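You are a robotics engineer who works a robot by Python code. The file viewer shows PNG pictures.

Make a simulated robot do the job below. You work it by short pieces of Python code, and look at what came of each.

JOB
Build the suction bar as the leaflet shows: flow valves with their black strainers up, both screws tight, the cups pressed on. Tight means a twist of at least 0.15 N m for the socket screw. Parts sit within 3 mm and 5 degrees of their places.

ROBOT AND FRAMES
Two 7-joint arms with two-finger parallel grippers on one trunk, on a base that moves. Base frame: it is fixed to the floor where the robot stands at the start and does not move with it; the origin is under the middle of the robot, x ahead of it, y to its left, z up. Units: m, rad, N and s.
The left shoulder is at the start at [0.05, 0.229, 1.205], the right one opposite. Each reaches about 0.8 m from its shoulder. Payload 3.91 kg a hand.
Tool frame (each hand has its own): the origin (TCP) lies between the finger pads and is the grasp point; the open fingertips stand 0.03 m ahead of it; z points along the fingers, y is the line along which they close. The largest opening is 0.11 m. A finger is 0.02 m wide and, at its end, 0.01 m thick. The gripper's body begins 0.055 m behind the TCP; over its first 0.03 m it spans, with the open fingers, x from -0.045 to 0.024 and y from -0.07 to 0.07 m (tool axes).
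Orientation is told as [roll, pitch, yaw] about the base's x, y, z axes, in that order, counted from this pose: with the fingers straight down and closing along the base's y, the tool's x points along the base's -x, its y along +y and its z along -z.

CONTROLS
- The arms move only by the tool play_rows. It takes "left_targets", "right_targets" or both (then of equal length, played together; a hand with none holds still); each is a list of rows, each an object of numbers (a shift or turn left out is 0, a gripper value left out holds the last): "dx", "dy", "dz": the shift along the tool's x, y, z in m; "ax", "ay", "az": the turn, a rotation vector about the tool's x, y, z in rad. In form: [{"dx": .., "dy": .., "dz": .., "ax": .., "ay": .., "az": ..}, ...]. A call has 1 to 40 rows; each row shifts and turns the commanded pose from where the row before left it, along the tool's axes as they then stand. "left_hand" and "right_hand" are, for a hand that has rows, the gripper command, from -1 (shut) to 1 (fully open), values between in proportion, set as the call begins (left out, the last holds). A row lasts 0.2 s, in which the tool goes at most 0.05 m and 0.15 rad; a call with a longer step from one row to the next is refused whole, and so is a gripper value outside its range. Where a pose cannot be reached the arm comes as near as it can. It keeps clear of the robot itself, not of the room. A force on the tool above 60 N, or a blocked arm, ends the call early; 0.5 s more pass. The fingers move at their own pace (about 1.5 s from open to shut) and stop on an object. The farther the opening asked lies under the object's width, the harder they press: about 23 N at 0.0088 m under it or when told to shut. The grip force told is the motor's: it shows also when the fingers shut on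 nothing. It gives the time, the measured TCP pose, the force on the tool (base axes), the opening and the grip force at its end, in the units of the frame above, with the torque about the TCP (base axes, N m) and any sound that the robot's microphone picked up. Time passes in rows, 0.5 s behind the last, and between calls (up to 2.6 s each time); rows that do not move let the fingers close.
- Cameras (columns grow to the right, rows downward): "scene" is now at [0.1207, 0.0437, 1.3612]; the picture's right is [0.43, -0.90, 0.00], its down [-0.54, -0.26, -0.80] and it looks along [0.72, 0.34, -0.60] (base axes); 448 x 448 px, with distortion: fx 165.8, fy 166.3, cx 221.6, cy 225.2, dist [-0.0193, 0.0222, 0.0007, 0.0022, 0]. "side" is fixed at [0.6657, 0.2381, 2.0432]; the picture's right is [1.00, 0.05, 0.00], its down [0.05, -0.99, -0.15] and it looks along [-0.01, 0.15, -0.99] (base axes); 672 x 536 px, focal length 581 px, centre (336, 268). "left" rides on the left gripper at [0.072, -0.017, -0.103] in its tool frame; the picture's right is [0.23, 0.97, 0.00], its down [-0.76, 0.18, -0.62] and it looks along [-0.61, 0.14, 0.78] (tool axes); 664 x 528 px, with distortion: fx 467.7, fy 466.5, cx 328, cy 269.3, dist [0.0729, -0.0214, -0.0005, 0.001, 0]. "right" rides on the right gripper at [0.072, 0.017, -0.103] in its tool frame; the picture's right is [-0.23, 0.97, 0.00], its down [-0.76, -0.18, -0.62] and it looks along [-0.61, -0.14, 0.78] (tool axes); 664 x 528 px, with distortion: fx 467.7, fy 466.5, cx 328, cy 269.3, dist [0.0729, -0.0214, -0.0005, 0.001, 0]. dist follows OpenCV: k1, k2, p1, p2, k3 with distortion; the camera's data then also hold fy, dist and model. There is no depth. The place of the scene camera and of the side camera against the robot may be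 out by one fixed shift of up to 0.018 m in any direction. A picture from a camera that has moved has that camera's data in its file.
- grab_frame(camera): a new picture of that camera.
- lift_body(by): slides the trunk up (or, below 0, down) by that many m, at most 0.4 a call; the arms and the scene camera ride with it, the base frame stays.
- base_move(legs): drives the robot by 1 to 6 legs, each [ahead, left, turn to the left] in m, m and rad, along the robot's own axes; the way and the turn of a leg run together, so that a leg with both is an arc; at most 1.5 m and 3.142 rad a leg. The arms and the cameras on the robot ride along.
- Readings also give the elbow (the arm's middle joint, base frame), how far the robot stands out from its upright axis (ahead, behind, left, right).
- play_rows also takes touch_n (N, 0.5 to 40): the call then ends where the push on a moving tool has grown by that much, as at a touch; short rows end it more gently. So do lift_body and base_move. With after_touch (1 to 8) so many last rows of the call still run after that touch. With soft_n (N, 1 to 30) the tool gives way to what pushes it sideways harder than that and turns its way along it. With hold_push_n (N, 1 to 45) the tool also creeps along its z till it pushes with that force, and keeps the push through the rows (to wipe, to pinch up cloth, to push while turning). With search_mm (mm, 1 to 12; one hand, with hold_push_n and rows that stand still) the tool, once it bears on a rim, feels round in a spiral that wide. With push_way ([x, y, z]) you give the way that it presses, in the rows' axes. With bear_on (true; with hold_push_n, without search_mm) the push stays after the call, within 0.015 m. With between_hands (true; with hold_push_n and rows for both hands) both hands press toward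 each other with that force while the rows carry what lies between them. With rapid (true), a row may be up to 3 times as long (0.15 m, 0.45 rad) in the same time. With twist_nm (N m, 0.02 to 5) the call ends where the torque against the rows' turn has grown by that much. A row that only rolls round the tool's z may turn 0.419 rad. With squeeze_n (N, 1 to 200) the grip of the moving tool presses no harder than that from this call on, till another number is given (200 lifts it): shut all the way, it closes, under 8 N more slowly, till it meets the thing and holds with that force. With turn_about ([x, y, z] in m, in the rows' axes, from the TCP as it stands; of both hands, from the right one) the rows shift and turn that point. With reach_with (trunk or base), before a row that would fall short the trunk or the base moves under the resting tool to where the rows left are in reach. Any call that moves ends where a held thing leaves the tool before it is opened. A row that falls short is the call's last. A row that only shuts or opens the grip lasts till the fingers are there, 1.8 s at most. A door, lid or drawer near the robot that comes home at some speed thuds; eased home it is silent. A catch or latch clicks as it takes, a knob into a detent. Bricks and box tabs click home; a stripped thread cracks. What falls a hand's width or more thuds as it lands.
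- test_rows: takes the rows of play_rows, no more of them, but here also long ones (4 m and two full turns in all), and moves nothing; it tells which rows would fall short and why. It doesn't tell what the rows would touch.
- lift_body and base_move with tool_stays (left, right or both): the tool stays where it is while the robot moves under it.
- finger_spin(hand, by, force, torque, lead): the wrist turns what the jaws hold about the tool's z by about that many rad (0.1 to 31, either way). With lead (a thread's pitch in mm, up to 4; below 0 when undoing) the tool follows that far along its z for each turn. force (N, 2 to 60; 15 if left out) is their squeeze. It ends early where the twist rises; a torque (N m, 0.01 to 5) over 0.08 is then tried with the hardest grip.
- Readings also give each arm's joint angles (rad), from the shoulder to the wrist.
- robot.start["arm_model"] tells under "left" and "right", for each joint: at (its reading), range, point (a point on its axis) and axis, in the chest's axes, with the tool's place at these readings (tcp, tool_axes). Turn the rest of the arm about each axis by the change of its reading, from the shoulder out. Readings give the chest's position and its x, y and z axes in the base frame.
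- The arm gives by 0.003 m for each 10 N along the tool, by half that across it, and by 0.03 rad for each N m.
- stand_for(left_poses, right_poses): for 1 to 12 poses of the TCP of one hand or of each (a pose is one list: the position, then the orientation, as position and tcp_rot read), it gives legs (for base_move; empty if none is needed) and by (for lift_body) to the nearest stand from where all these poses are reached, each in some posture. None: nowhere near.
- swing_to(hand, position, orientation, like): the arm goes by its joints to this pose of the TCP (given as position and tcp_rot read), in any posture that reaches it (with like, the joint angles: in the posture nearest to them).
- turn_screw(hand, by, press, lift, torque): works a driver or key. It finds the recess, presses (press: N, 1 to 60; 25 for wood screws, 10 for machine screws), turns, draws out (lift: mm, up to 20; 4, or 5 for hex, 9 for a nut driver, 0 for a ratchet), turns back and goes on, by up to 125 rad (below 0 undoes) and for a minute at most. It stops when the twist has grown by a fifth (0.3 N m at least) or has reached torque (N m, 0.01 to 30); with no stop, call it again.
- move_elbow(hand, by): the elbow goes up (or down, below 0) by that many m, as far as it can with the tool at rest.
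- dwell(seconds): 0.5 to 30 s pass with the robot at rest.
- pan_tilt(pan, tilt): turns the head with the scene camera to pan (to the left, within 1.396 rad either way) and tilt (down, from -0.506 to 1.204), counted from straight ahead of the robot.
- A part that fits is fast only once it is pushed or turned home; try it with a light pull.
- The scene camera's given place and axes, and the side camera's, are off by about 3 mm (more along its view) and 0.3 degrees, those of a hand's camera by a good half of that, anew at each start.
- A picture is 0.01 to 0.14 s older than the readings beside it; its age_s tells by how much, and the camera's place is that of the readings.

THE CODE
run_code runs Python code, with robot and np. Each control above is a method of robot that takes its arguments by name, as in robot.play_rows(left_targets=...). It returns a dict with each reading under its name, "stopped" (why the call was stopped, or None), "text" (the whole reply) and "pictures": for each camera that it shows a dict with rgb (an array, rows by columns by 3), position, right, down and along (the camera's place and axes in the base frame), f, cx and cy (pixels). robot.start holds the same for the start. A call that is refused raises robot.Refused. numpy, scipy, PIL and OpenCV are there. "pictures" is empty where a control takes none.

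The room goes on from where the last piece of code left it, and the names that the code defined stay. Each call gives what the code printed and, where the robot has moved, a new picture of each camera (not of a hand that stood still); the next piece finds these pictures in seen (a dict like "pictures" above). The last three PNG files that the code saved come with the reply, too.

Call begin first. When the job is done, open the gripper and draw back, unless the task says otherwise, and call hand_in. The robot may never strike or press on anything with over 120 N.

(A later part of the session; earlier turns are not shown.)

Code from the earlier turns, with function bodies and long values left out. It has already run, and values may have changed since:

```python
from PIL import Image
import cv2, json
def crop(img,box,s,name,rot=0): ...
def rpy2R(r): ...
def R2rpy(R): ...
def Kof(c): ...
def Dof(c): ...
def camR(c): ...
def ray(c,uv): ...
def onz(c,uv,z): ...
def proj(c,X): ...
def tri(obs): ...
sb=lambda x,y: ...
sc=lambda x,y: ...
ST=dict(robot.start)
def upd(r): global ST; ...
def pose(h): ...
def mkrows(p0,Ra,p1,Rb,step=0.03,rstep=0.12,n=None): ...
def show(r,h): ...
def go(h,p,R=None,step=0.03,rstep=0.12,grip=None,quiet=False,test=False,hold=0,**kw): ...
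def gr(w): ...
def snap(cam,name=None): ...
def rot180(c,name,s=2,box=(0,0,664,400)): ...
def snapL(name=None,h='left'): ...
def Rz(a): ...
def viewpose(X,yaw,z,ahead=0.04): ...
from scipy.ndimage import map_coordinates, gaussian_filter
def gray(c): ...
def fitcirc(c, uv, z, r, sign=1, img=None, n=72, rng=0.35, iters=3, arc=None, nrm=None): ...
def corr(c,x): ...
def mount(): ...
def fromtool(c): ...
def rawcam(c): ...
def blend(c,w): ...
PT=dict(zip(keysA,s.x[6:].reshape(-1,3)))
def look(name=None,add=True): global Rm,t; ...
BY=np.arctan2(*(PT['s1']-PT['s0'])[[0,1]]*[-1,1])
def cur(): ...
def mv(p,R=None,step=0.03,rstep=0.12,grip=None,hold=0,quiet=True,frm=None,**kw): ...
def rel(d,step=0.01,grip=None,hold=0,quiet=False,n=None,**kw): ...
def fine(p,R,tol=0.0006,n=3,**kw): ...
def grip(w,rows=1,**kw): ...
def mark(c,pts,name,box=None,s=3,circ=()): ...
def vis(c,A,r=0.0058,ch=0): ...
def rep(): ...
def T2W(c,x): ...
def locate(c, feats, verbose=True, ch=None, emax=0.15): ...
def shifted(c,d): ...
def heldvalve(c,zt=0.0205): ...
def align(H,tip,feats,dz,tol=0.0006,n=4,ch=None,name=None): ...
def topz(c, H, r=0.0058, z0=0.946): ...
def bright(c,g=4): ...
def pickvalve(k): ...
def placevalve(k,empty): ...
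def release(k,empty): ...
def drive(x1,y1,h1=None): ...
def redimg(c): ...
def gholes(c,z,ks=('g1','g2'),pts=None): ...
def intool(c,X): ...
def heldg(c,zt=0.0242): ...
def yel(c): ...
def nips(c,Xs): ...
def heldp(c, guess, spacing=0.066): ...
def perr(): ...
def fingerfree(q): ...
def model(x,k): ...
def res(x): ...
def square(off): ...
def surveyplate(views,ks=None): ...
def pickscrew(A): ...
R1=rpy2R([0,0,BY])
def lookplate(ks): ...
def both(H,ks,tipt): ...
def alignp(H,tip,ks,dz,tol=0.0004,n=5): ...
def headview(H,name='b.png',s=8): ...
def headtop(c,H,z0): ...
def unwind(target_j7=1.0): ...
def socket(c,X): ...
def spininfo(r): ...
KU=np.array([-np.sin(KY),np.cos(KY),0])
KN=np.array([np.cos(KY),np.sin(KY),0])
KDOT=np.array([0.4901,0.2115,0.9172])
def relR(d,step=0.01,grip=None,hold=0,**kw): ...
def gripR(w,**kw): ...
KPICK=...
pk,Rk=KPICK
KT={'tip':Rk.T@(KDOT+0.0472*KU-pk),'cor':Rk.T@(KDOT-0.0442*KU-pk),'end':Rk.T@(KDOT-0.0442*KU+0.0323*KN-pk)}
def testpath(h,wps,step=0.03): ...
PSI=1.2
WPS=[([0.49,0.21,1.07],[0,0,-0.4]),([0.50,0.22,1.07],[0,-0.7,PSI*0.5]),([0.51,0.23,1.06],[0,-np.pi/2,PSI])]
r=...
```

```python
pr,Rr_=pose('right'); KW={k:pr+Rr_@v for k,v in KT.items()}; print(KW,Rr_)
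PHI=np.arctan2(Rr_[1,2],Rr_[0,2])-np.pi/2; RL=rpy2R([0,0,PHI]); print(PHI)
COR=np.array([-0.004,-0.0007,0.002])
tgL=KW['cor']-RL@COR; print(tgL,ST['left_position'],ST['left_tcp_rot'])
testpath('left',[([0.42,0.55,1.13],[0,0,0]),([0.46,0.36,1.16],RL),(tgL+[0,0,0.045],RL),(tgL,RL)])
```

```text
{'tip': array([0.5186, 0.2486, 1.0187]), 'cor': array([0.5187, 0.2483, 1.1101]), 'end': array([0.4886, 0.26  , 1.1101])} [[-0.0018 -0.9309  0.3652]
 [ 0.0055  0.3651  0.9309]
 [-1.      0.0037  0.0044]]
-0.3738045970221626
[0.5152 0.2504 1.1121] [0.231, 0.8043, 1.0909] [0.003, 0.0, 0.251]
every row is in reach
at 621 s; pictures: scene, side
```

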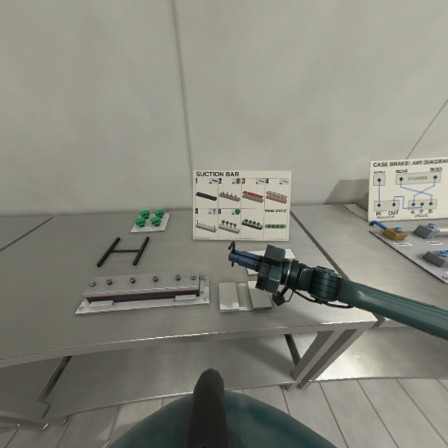

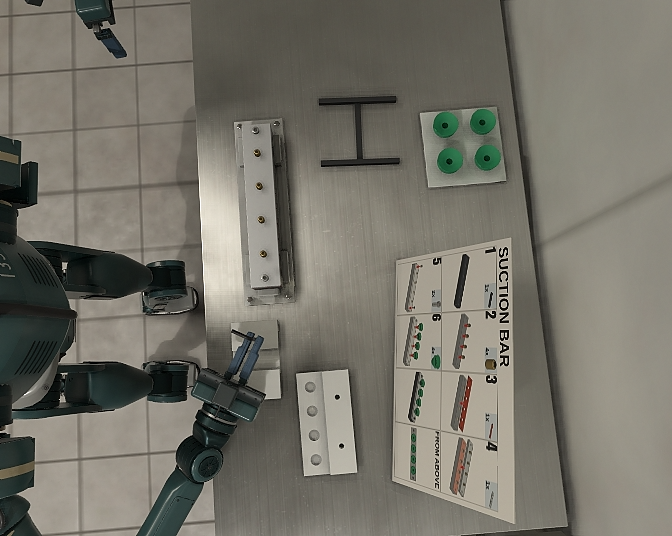

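```python
def rect(c,X,half=0.009,n=360):
    g=np.linspace(-half,half,n); xx,yy=np.meshgrid(g,g[::-1])   # right=+x, up=+y
    q=proj(c,np.stack([X[0]+xx.ravel(),X[1]+yy.ravel(),np.full(n*n,X[2])],1))
    return np.stack([map_coordinates(c['rgb'][...,i].astype(float),[q[:,1],q[:,0]],order=3).reshape(n,n) for i in range(3)],2)
SVW={}
mv([0.40,0.68,1.09],R1,grip=gr(0.06))
for k,ks in (('h1',['n2','n3']),('h0',['n0','n1'])):
    SVW[k]=[]
    for yaw in ((BY,BY-1.3) if k=='h1' else (BY-1.3,BY-0.3)):
        p,o=viewpose(PT[k],yaw,1.02,-0.028)
        mv(p+[0,0,0.02],o); mv(p,o,hold=1,step=0.01)
        SVW[k].append(lookplate(ks)); print(k,SVW[k][-1].get('nf'))
ims=[]
for k in ('h1','h0'):
    row=[]
    for c in SVW[k]:
        X=PT[k]+[0,0,0.008]; C,r_,e=socket(c,X); print(k,(C-X)*1000,r_,e)
        im=rect(c,C); im=np.clip(im/np.percentile(im,97),0,1)**0.7*255; row.append(im.astype(np.uint8))
    ims.append(np.hstack(row))
Image.fromarray(np.vstack(ims)).save('a.png')
```

```text
h1 1
h1 1
no features
h0 None
h0 1
h1 [-1.9154 -0.0907  0.    ] 0.0042793011139737195 0.26729498621196923
h1 [-0.5501  0.4002  0.    ] 0.003076518956952776 0.08414318697167952
h0 [-1.2721  0.3932  0.    ] 0.0030735513621171903 0.08020623342959984
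h0 [-0.2954  0.7475  0.    ] 0.0031431031147842055 0.07893379081731917
at 636 s; pictures: scene, left, side, a.png
```

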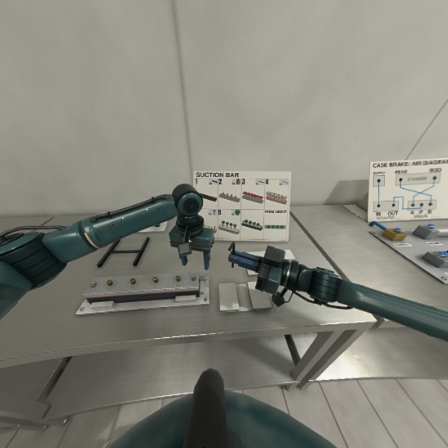

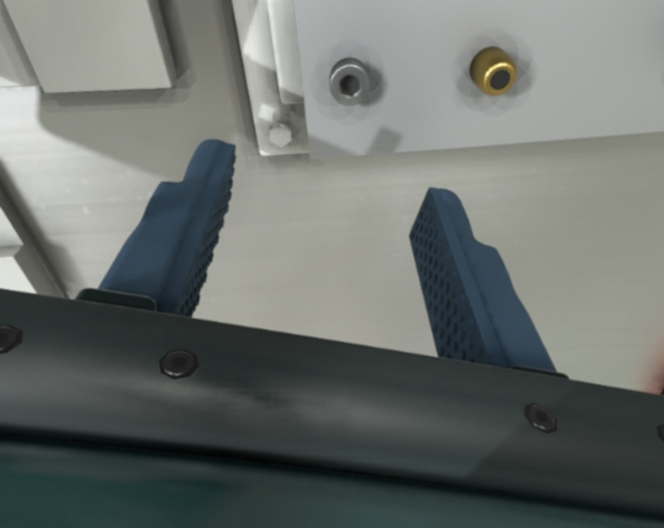

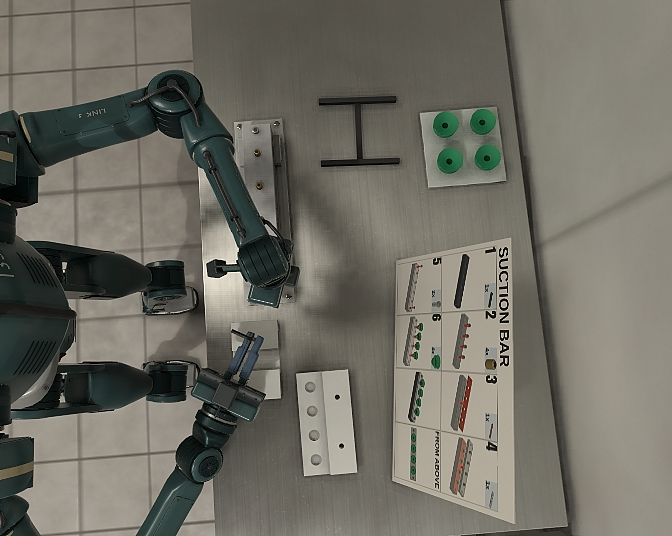

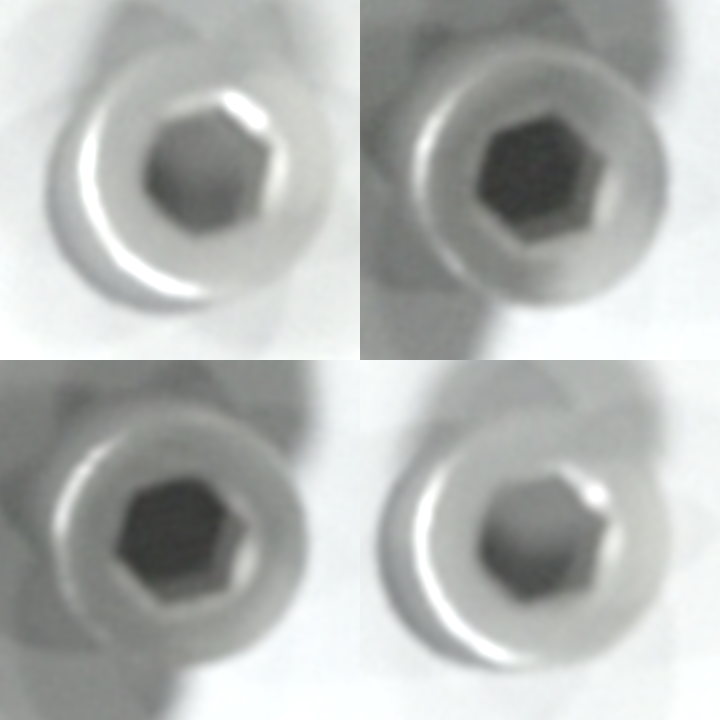

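```python
HEXA={'h1':np.radians(17),'h0':np.radians(15.3)}
SK={'h1':PT['h1']+[-0.0003,0.0004,0.008],'h0':PT['h0']+[-0.0004,0.0006,0.008]}
mv([0.50,0.40,1.16],RL,grip=gr(0.026))
mv(tgL+[0,0,0.05],RL,step=0.02)
pr,Rr_=pose('right'); KW={k:pr+Rr_@v for k,v in KT.items()}; print(KW)
c=look(); print(c['p'],R2rpy(c['R']),ST['left_joint angles'])
mark(c,list(KW.values()),'a.png',(230,20,430,260),s=4)
```

```text
{'tip': array([0.5189, 0.2494, 1.0196]), 'cor': array([0.519 , 0.2491, 1.111 ]), 'end': array([0.4889, 0.2608, 1.1111])}
[0.5127 0.2508 1.1615] [-0.0019 -0.0045 -0.3694] [1.847, 0.077, -1.456, 1.389, 1.819, -1.747, 0.881]
at 639 s; pictures: scene, left, side, a.png
```

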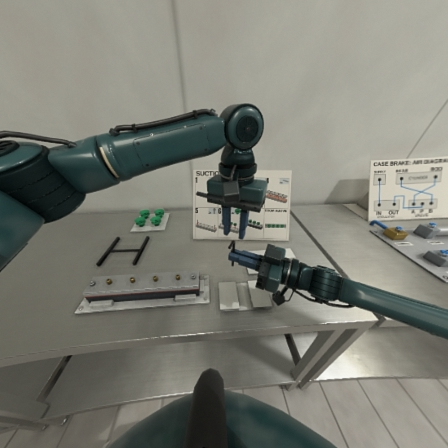

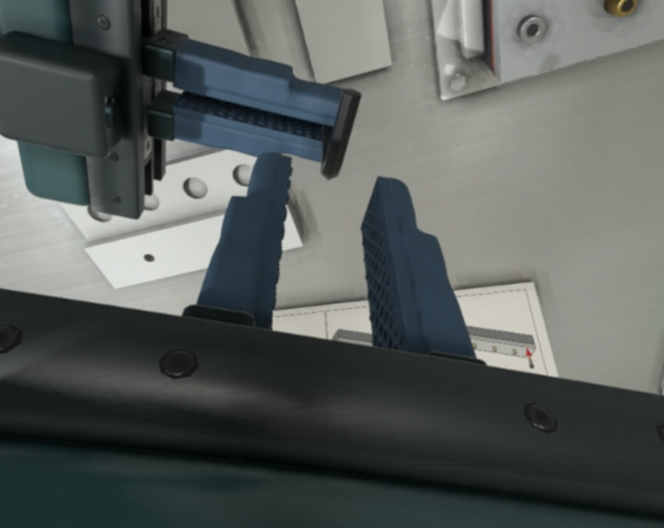

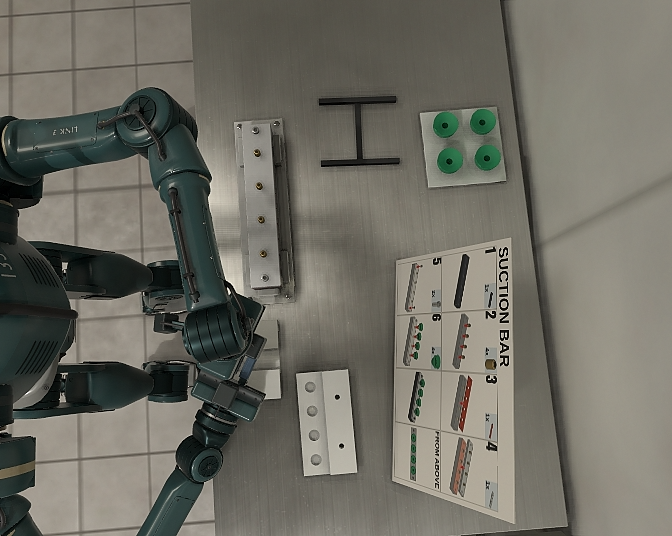

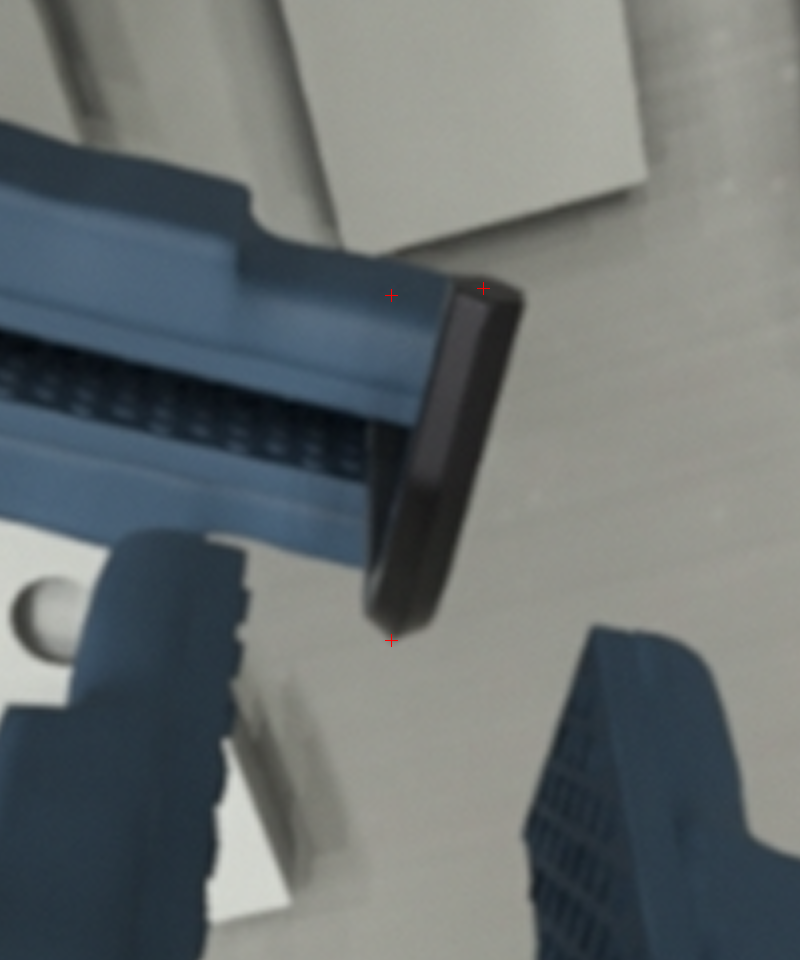

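```python
tgL=KW['cor']-RL@COR
r=mv(tgL+[0,0,0.02],RL,step=0.005,touch_n=3)
c=look(); print('cor in tool',intool(c,KW['cor'])*1000)
r=mv(tgL,RL,step=0.004,touch_n=3)
pr,Rr_=pose('right'); KW={k:pr+Rr_@v for k,v in KT.items()}
c=look(); print('cor in tool',intool(c,KW['cor'])*1000,'tip',intool(c,KW['tip'])*1000,R2rpy(c['R']),ST['left_joint angles'])
mark(c,list(KW.values())+[T2W(c,[0.01,-0.0007,0.03])],'a.png',(230,60,430,300),s=4)
show(ST,'left');show(ST,'right')
```

```text
cor in tool [-2.3231 -1.3175 20.9023]
cor in tool [-2.873  -0.8808  0.2539] tip [-2.9071 -0.0671 91.6502] [-0.0043  0.0039 -0.3715] [1.775, 0.089, -1.518, 1.431, 1.77, -1.667, 0.887]
left p [0.5168 0.251  1.1112] rot [-0.004  0.002 -0.371] F [-1.7, 0.3, 0.0] M [0.02, 0.0, 0.02] open 0.0259 gf 0.0 stop: None
right p [0.5119 0.2309 1.0604] rot [ 2.425 -1.562 -1.226] F [0.5, 0.0, -0.9] M [-0.03, 0.04, -0.02] open 0.0061 gf 19.4 stop: None
at 642 s; pictures: scene, left, side, a.png
```

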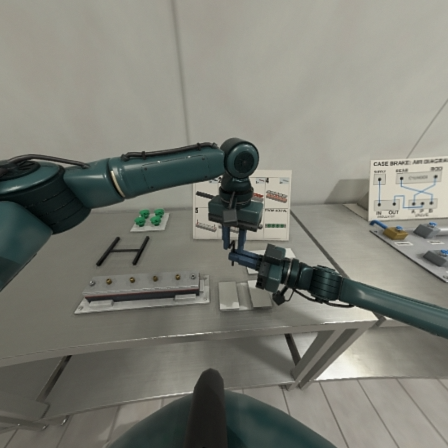

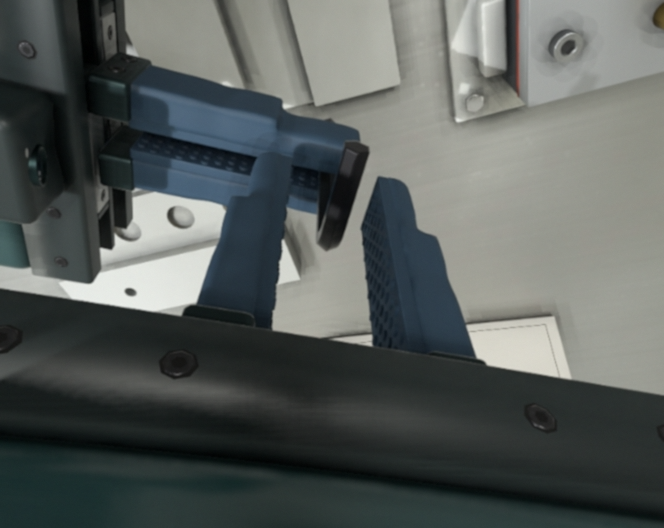

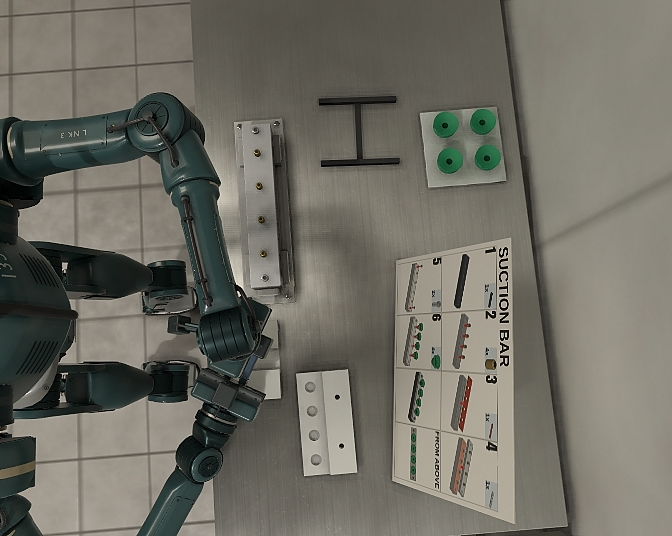

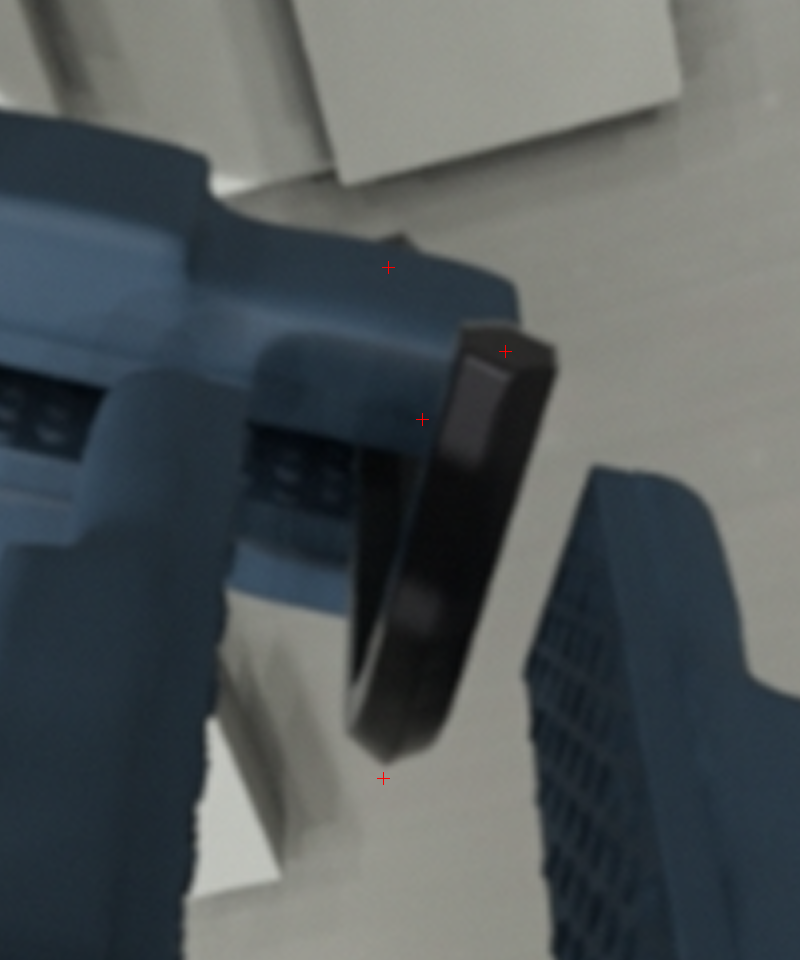

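```python
grip(None,squeeze_n=200); r=upd(robot.dwell(seconds=0.8)); show(r,'left'); show(r,'right')
cH0=look()
if 0.004<r['left_opening']<0.0075:
    pr,Rr_=pose('right'); HAND={'pr':pr,'Rr':Rr_,'pl':cH0['p'],'Rl':cH0['R']}
    KL={k:intool(cH0,pr+Rr_@v) for k,v in KT.items()}; print(KL)
    gripR(0.028)
    rel(Rr_[:,2]*0.04,step=0.005)
    c=look(); mark(c,[T2W(c,v) for v in KL.values()],'a.png',(270,80,410,270),s=5)
```

```text
left p [0.5166 0.2507 1.1112] rot [-0.001  0.    -0.369] F [1.0, 1.2, -0.2] M [0.07, -0.08, 0.02] open 0.0056 gf 22.6 stop: None
left p [0.5166 0.2506 1.1113] rot [-0.001  0.    -0.369] F [2.4, 0.4, -1.0] M [0.08, -0.05, 0.04] open 0.0056 gf 22.9 stop: None
right p [0.5106 0.231  1.0605] rot [ 2.576 -1.564 -1.378] F [-2.1, -0.1, -0.3] M [-0.01, -0.05, 0.01] open 0.0061 gf 19.2 stop: None
{'tip': array([-0.001 , -0.0006,  0.092 ]), 'cor': array([-0.0011, -0.0011,  0.0006]), 'end': array([ 0.0312, -0.0011,  0.0006])}
right p [0.5107 0.2309 1.0605] rot [ 2.6   -1.565 -1.405] F [0.1, -0.2, 0.0] M [0.04, 0.01, -0.01] open 0.0281 gf 0.1 stop: None
left p [0.5311 0.2883 1.1113] rot [-0.003  0.003 -0.372] F [-0.8, -0.4, 0.1] M [0.01, -0.02, -0.02] open 0.0056 gf 23.2 stop: None
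at 647 s; pictures: scene, right, left, side, a.png
```

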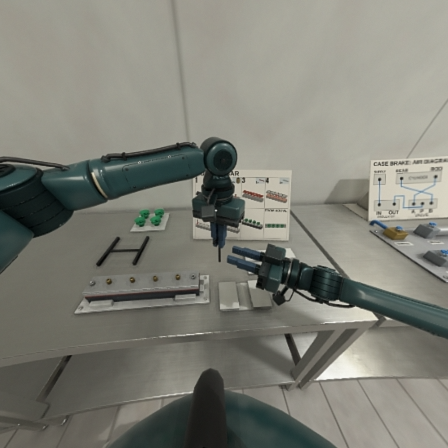

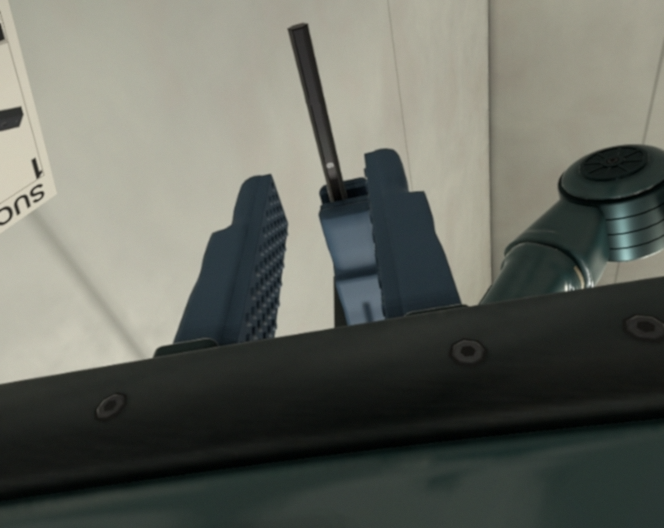

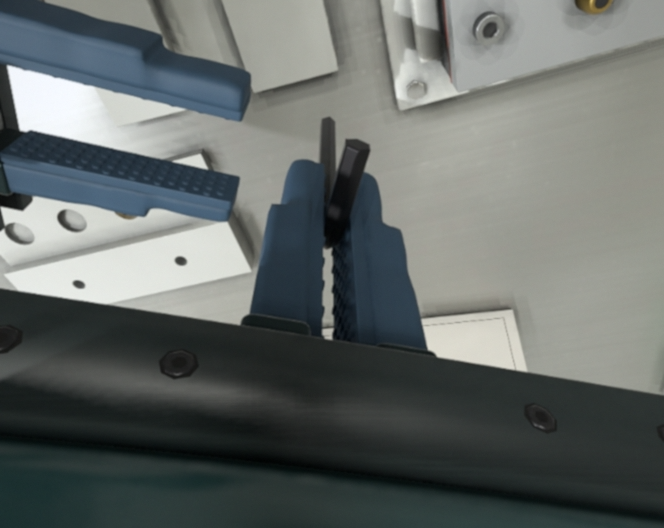

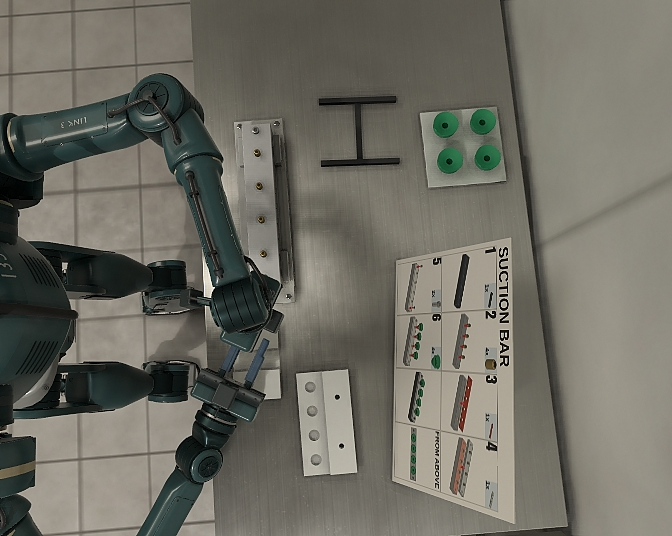

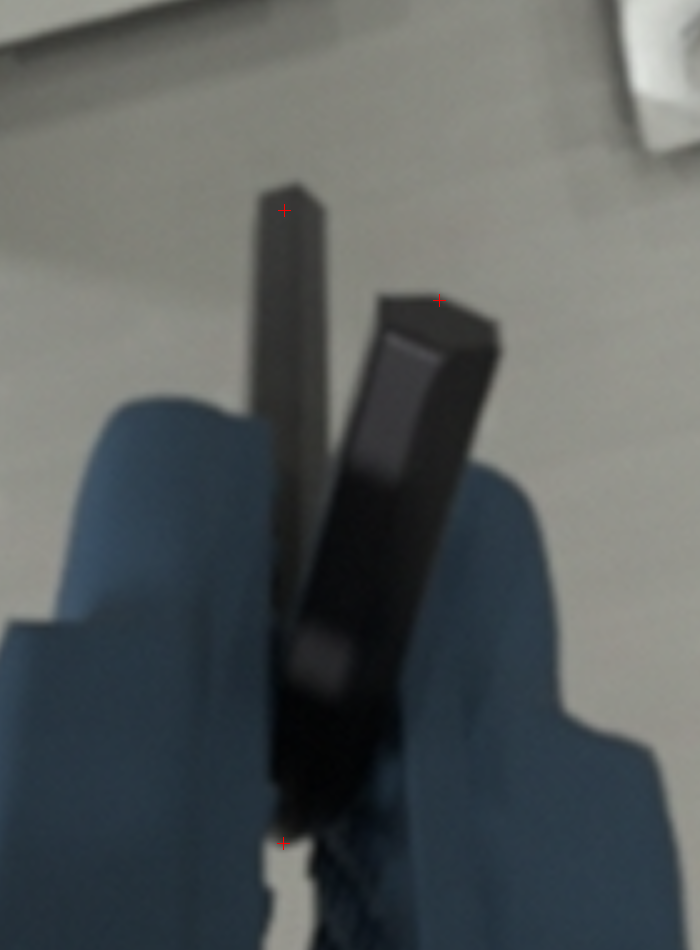

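```python
def tipfrompx(c,uv,z):
    o,d=ray(c,uv); o=intool(c,o); d=c['R'].T@d; return o+d*(z-o[2])/d[2]
KTIP=tipfrompx(c,(327.4,123.4),0.092); print(KTIP)
def keyview(k,ks,name='a.png'):
    c=lookplate(ks); T=T2W(c,KTIP); print('tip-socket',(T-SK[k])*1000,c.get('nf'),R2rpy(c['R']))
    mark(c,[SK[k]],name,(297,90,357,150),s=14,circ=[(SK[k],0.0065),(SK[k],0.0033)]); return c
k='h0'; ks=['n0','n1','n2']; RS=rpy2R([0,0,HEXA[k]])
tg=SK[k]-RS@KTIP
mv(tg+[0,0,0.045],RS,step=0.02)
mv(tg+[0,0,0.015],RS,step=0.005,touch_n=3)
c=keyview(k,ks,'b.png')
mv(tg+[0,0,0.006],RS,step=0.003,touch_n=3)
c,e=alignp(SK[k],KTIP,ks,0.003,tol=0.0003)
c=keyview(k,ks)
```

```text
[-0.0017 -0.0001  0.092 ]
tip-socket [ 0.3843  0.4145 15.0175] 2 [-0.     -0.0024  0.2696]
  align 0 [ 0.4048  0.7009 -2.334 ] 2
  align 1 [ 0.3965  0.1778 -0.36  ] 2
  align 2 [ 0.3271  0.2398 -0.5693] 2
  align 3 [-0.7638  0.1937  0.4246] 2
  align 4 [-0.2916  0.2866 -0.0385] 2
  align 5 [-0.3033  0.2479 -0.1123] 2
tip-socket [ 0.3118 -0.2511  3.1089] 2 [0.0013 0.0071 0.2606]
at 654 s; pictures: scene, left, side, b.png, a.png
```

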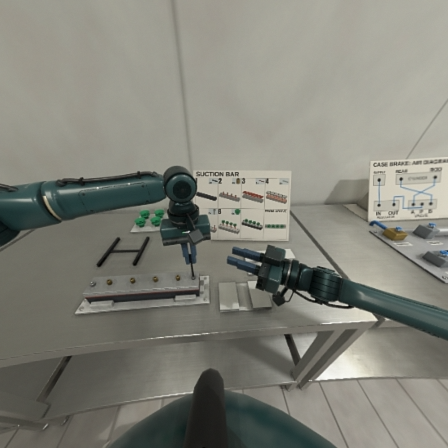

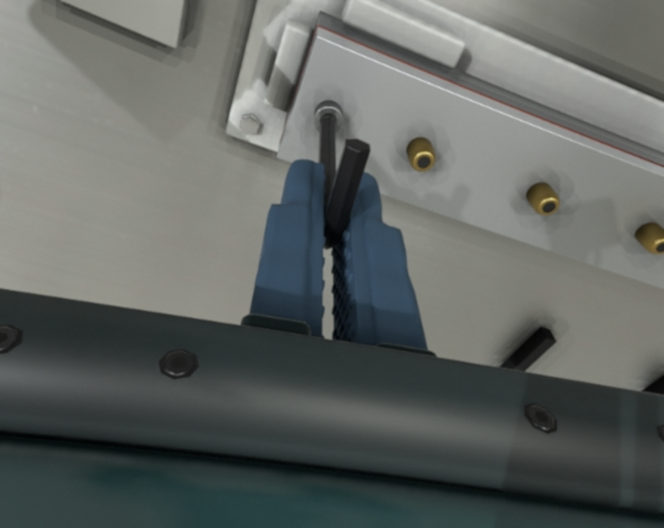

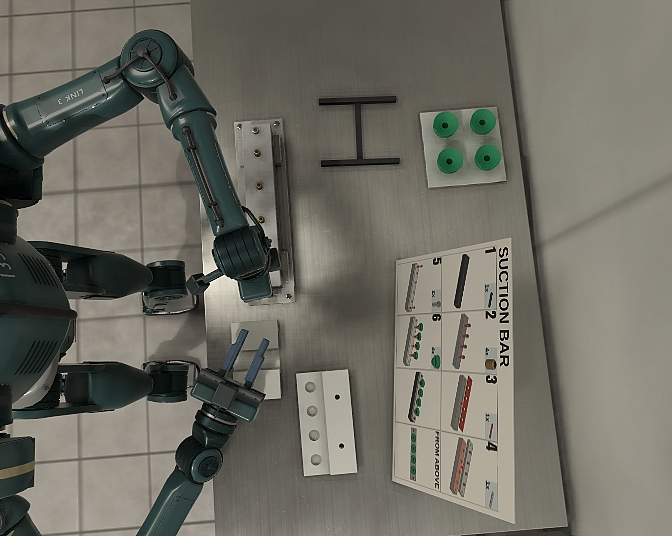

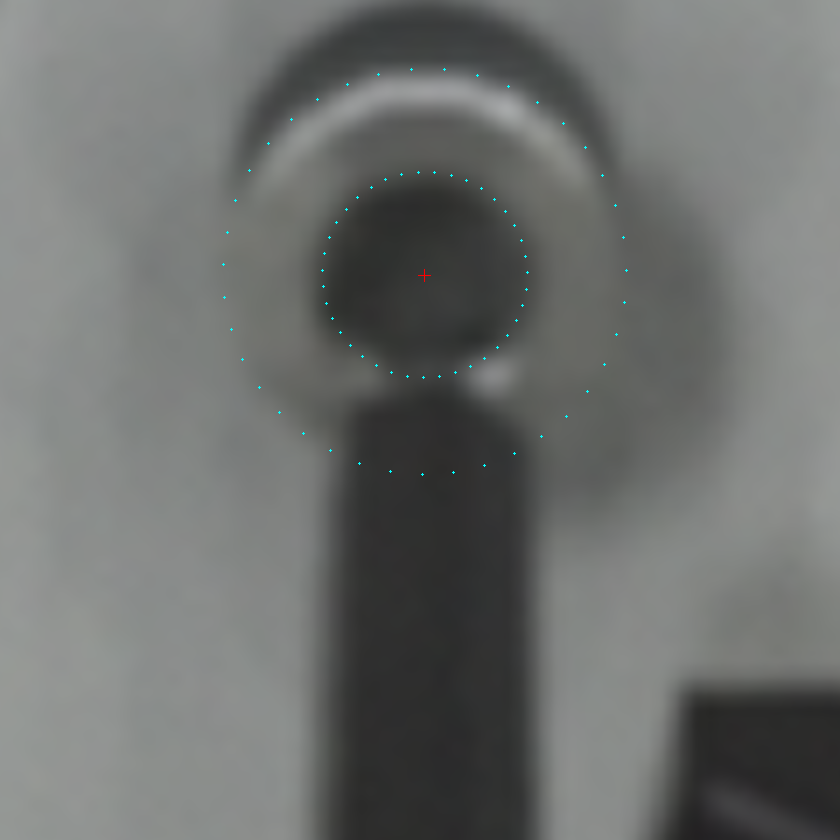

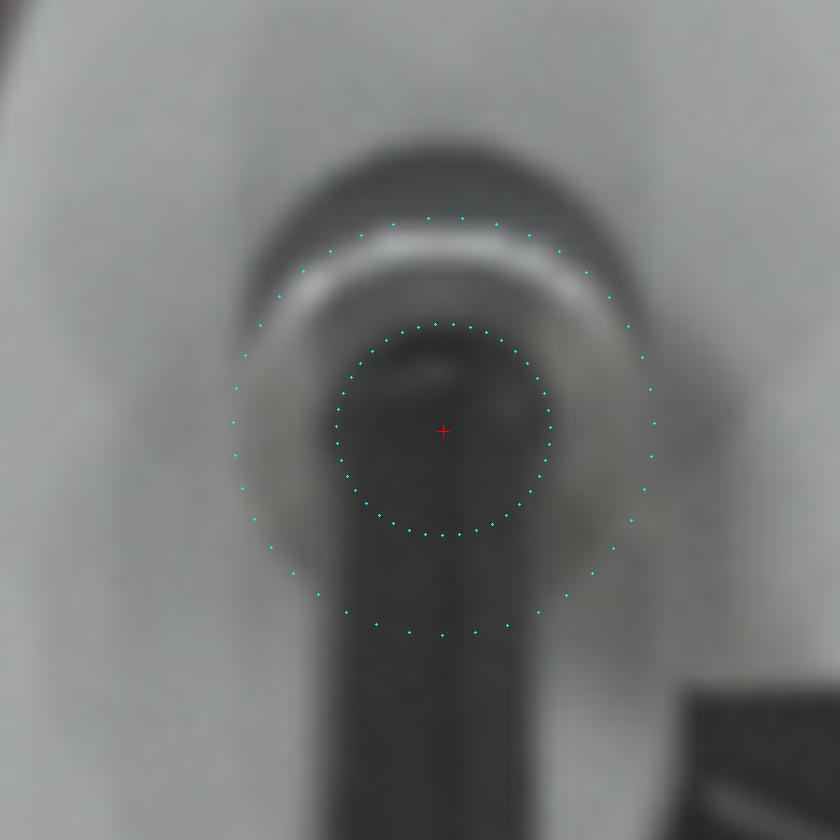

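```python
r=rel([-0.0002,0.0002,-0.009],step=0.0007,touch_n=3)
c=keyview(k,ks)
```

```text
left p [0.5167 0.3647 1.0617] rot [0.001 0.008 0.26 ] F [-0.5, 0.4, 0.4] M [-0.02, 0.01, -0.02] open 0.0056 gf 22.6 stop: stopped in row 8 (left hand): the force on the tool changed by as much as was asked; the commanded pose now lies on the row's line, as far along as the tool got
tip-socket [-0.7605 -0.725   0.7436] 2 [0.0019 0.0068 0.2594]
at 656 s; pictures: scene, side, a.png
```

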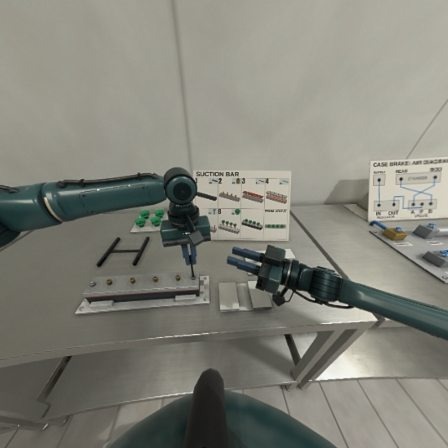

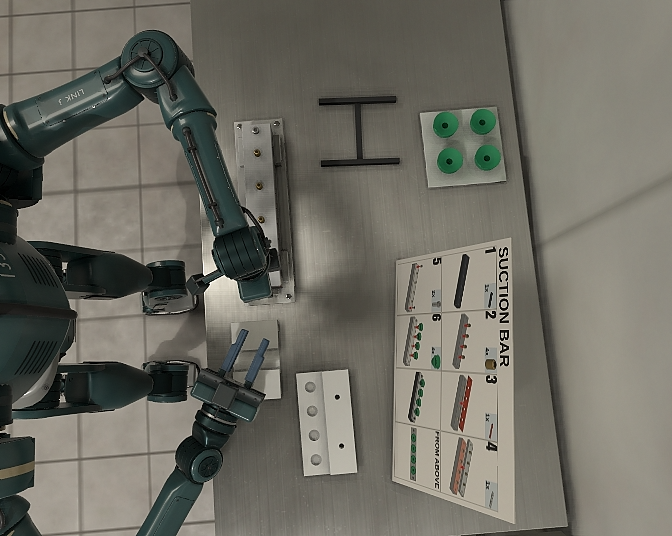

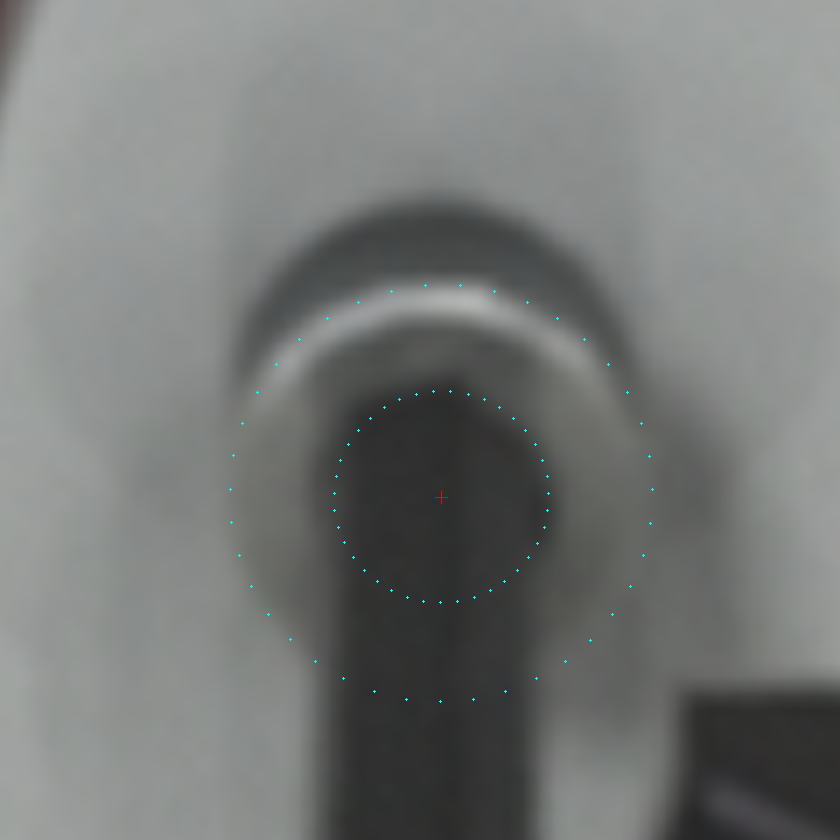

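```python
rel([0.0005,0.0004,0.0003],quiet=True)
r=upd(robot.play_rows(left_targets=[{}]*10,hold_push_n=6,search_mm=2)); show(r,'left'); spininfo(r)
c=keyview(k,ks)
mark(c,[T2W(c,v) for v in KL.values()],'b.png',(270,80,410,270),s=5)
```

```text
left p [0.5182 0.3654 1.0561] rot [0.003 0.003 0.245] F [-0.4, 1.4, 4.7] M [0.1, 0.03, 0.01] open 0.0056 gf 22.7 stop: None
['clock: 674.1', "left joints allow a turn about the tool's z of: [4.363, -1.571]", 'the left tool went since the first touch: [0.001, -0.0004, -0.0006]'] [0.5182, 0.3654, 1.0561] [0.1, 0.03, 0.01] 1.405
tip-socket [ 1.4762  0.4403 -5.3587] 2 [0.0026 0.0023 0.2447]
at 674 s; pictures: scene, right, left, side, a.png, b.png
```

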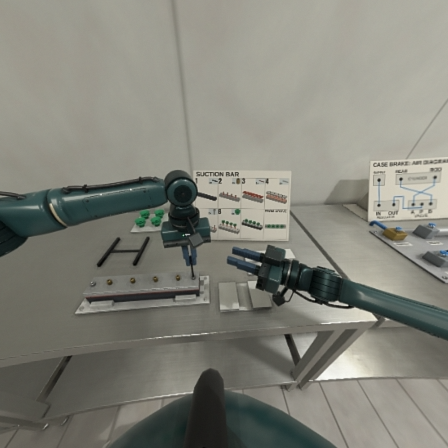

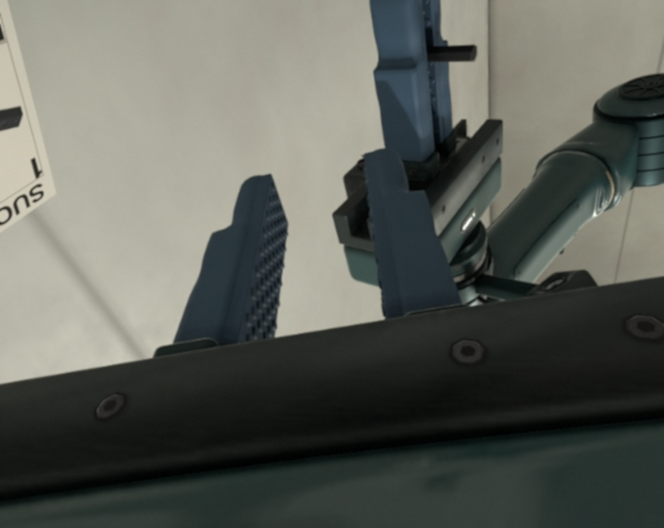

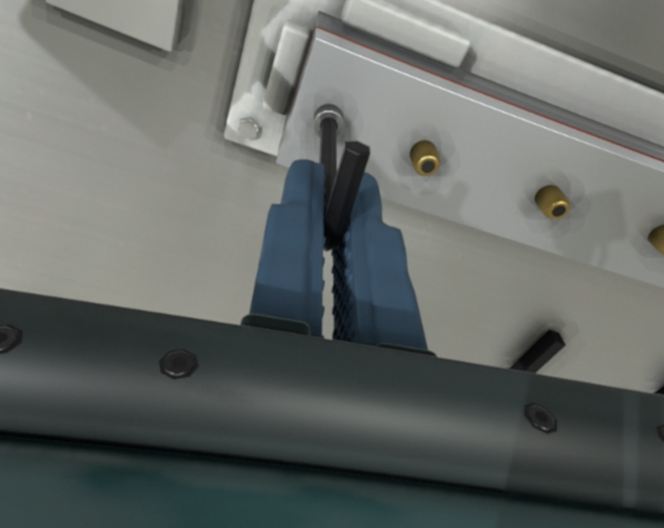

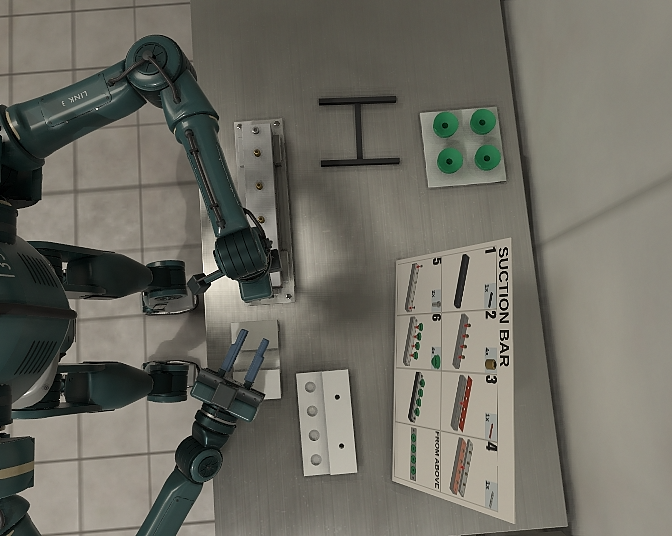

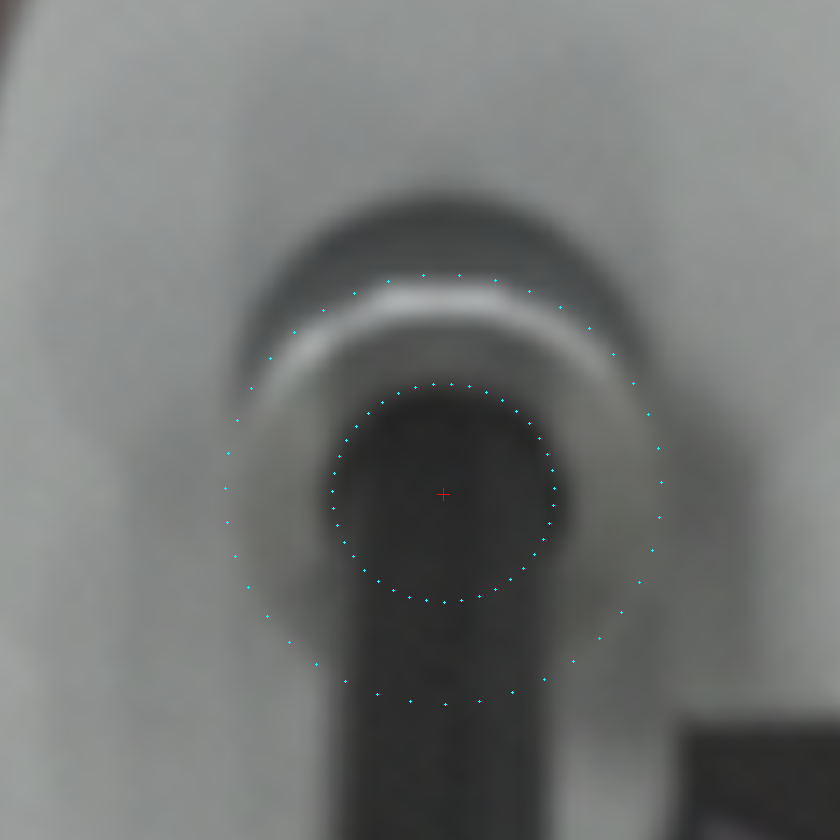

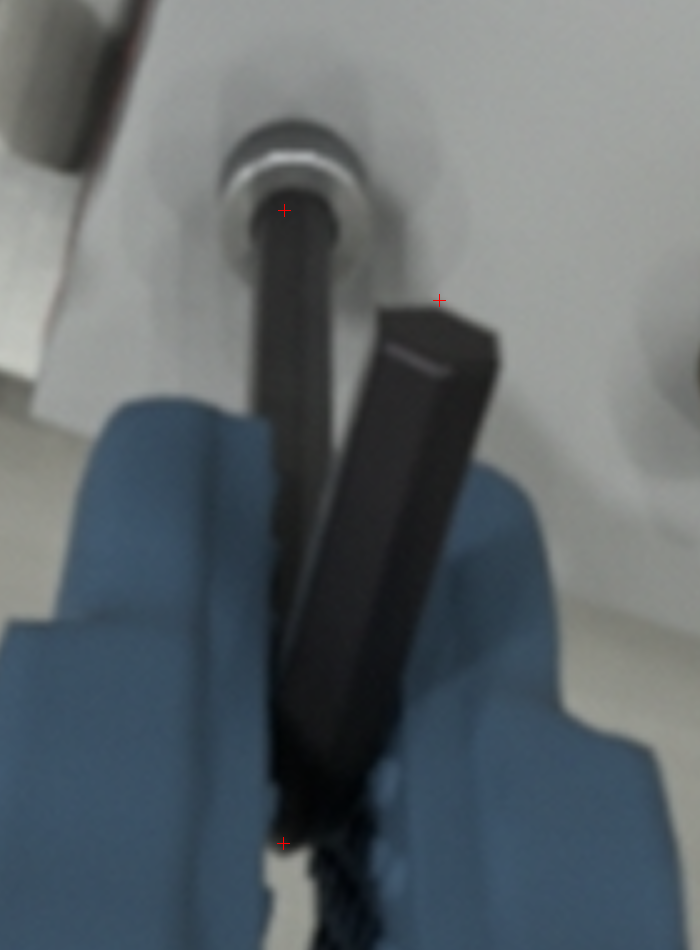

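```python
def readM(n=6):
    Ms=[];Fs=[]
    for i in range(n):
        r=upd(robot.dwell(seconds=0.5)); Ms.append(r['left_moment']); Fs.append(r['left_ft_force'])
    print('  M',np.mean(Ms,0),'F',np.mean(Fs,0),'yaw',r['left_tcp_rot'][2],'open',r['left_opening'],'z',r['left_position'][2]); return np.mean(Ms,0)
def turn(a,step=0.02,tw=0.25):
    c=look(); ab=intool(c,SK[k]); n=max(1,int(round(abs(a)/step)))
    r=upd(robot.play_rows(left_targets=[{'az':float(a/n)}]*n,turn_about=[float(np.clip(ab[0],-0.003,0.001)),float(np.clip(ab[1],-0.0015,0.001)),0.09],twist_nm=tw))
    if r['stopped']: print(r['stopped'])
    ex=[l for l in r['text'].split('\n') if 'sound' in l or 'click' in l or 'crack' in l]
    if ex: print(ex)
    return r
M0=readM()
for i in range(4):
    turn(0.08); M=readM(4)
    if M[2]>0.2: break
```

```text
M [0.1683 0.0233 0.005 ] F [-0.35  1.3   5.15] yaw 0.245 open 0.0056 z 1.0561
  M [0.19   0.     0.0225] F [-0.     2.1    5.225] yaw 0.182 open 0.0056 z 1.056
  M [ 0.215  -0.0225  0.095 ] F [-0.75   2.775  5.2  ] yaw 0.105 open 0.0058 z 1.0559
  M [ 0.2225 -0.02    0.1175] F [-0.775  3.275  5.1  ] yaw 0.03 open 0.0058 z 1.0559
  M [ 0.1225 -0.0475  0.1275] F [-0.425  2.3    3.225] yaw -0.059 open 0.0058 z 1.056
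at 690 s; pictures: scene, left, side
```

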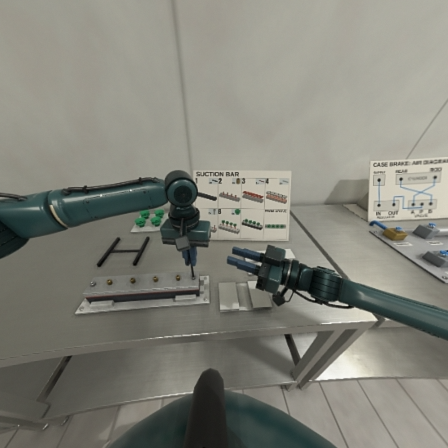

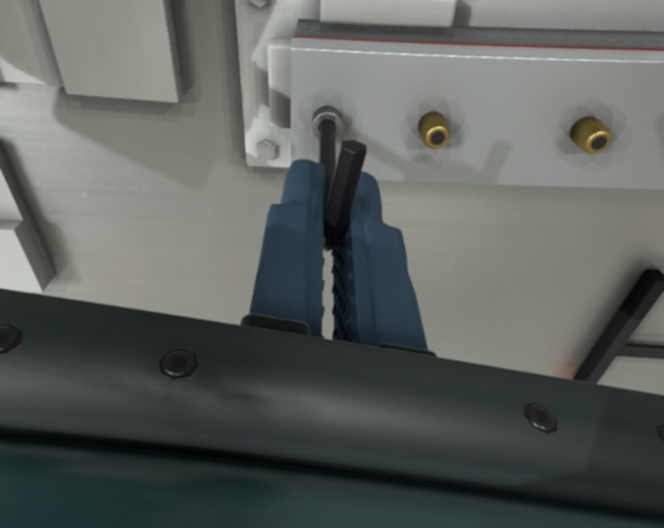

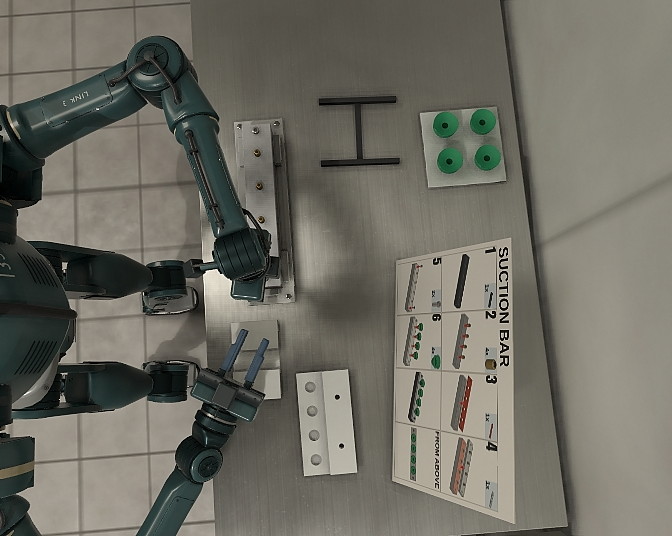

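```python
rel([0,0.0004,-0.0004],quiet=True)
for i in range(9):
    r=turn(0.1); M=readM(4)
    if M[2]>0.225 or r['stopped'] or ST['left_opening']>0.0068: break
c=look(); mark(c,[T2W(c,v) for v in KL.values()],'b.png',(270,80,410,270),s=5)
```

```text
M [0.1775 0.1025 0.175 ] F [-3.35   2.525  7.   ] yaw -0.156 open 0.0058 z 1.0558
  M [0.185  0.0375 0.1775] F [-2.475  3.25   5.8  ] yaw -0.257 open 0.0058 z 1.0557
  M [0.2    0.1275 0.1975] F [-3.5    3.425  6.325] yaw -0.353 open 0.0059 z 1.0555
  M [ 0.1825 -0.0575  0.2225] F [-1.975  2.85   6.775] yaw -0.45 open 0.0059 z 1.0562
  M [0.225  0.0175 0.2375] F [-3.725  4.5    6.95 ] yaw -0.555 open 0.006 z 1.0562
at 707 s; pictures: scene, right, left, side, b.png
```

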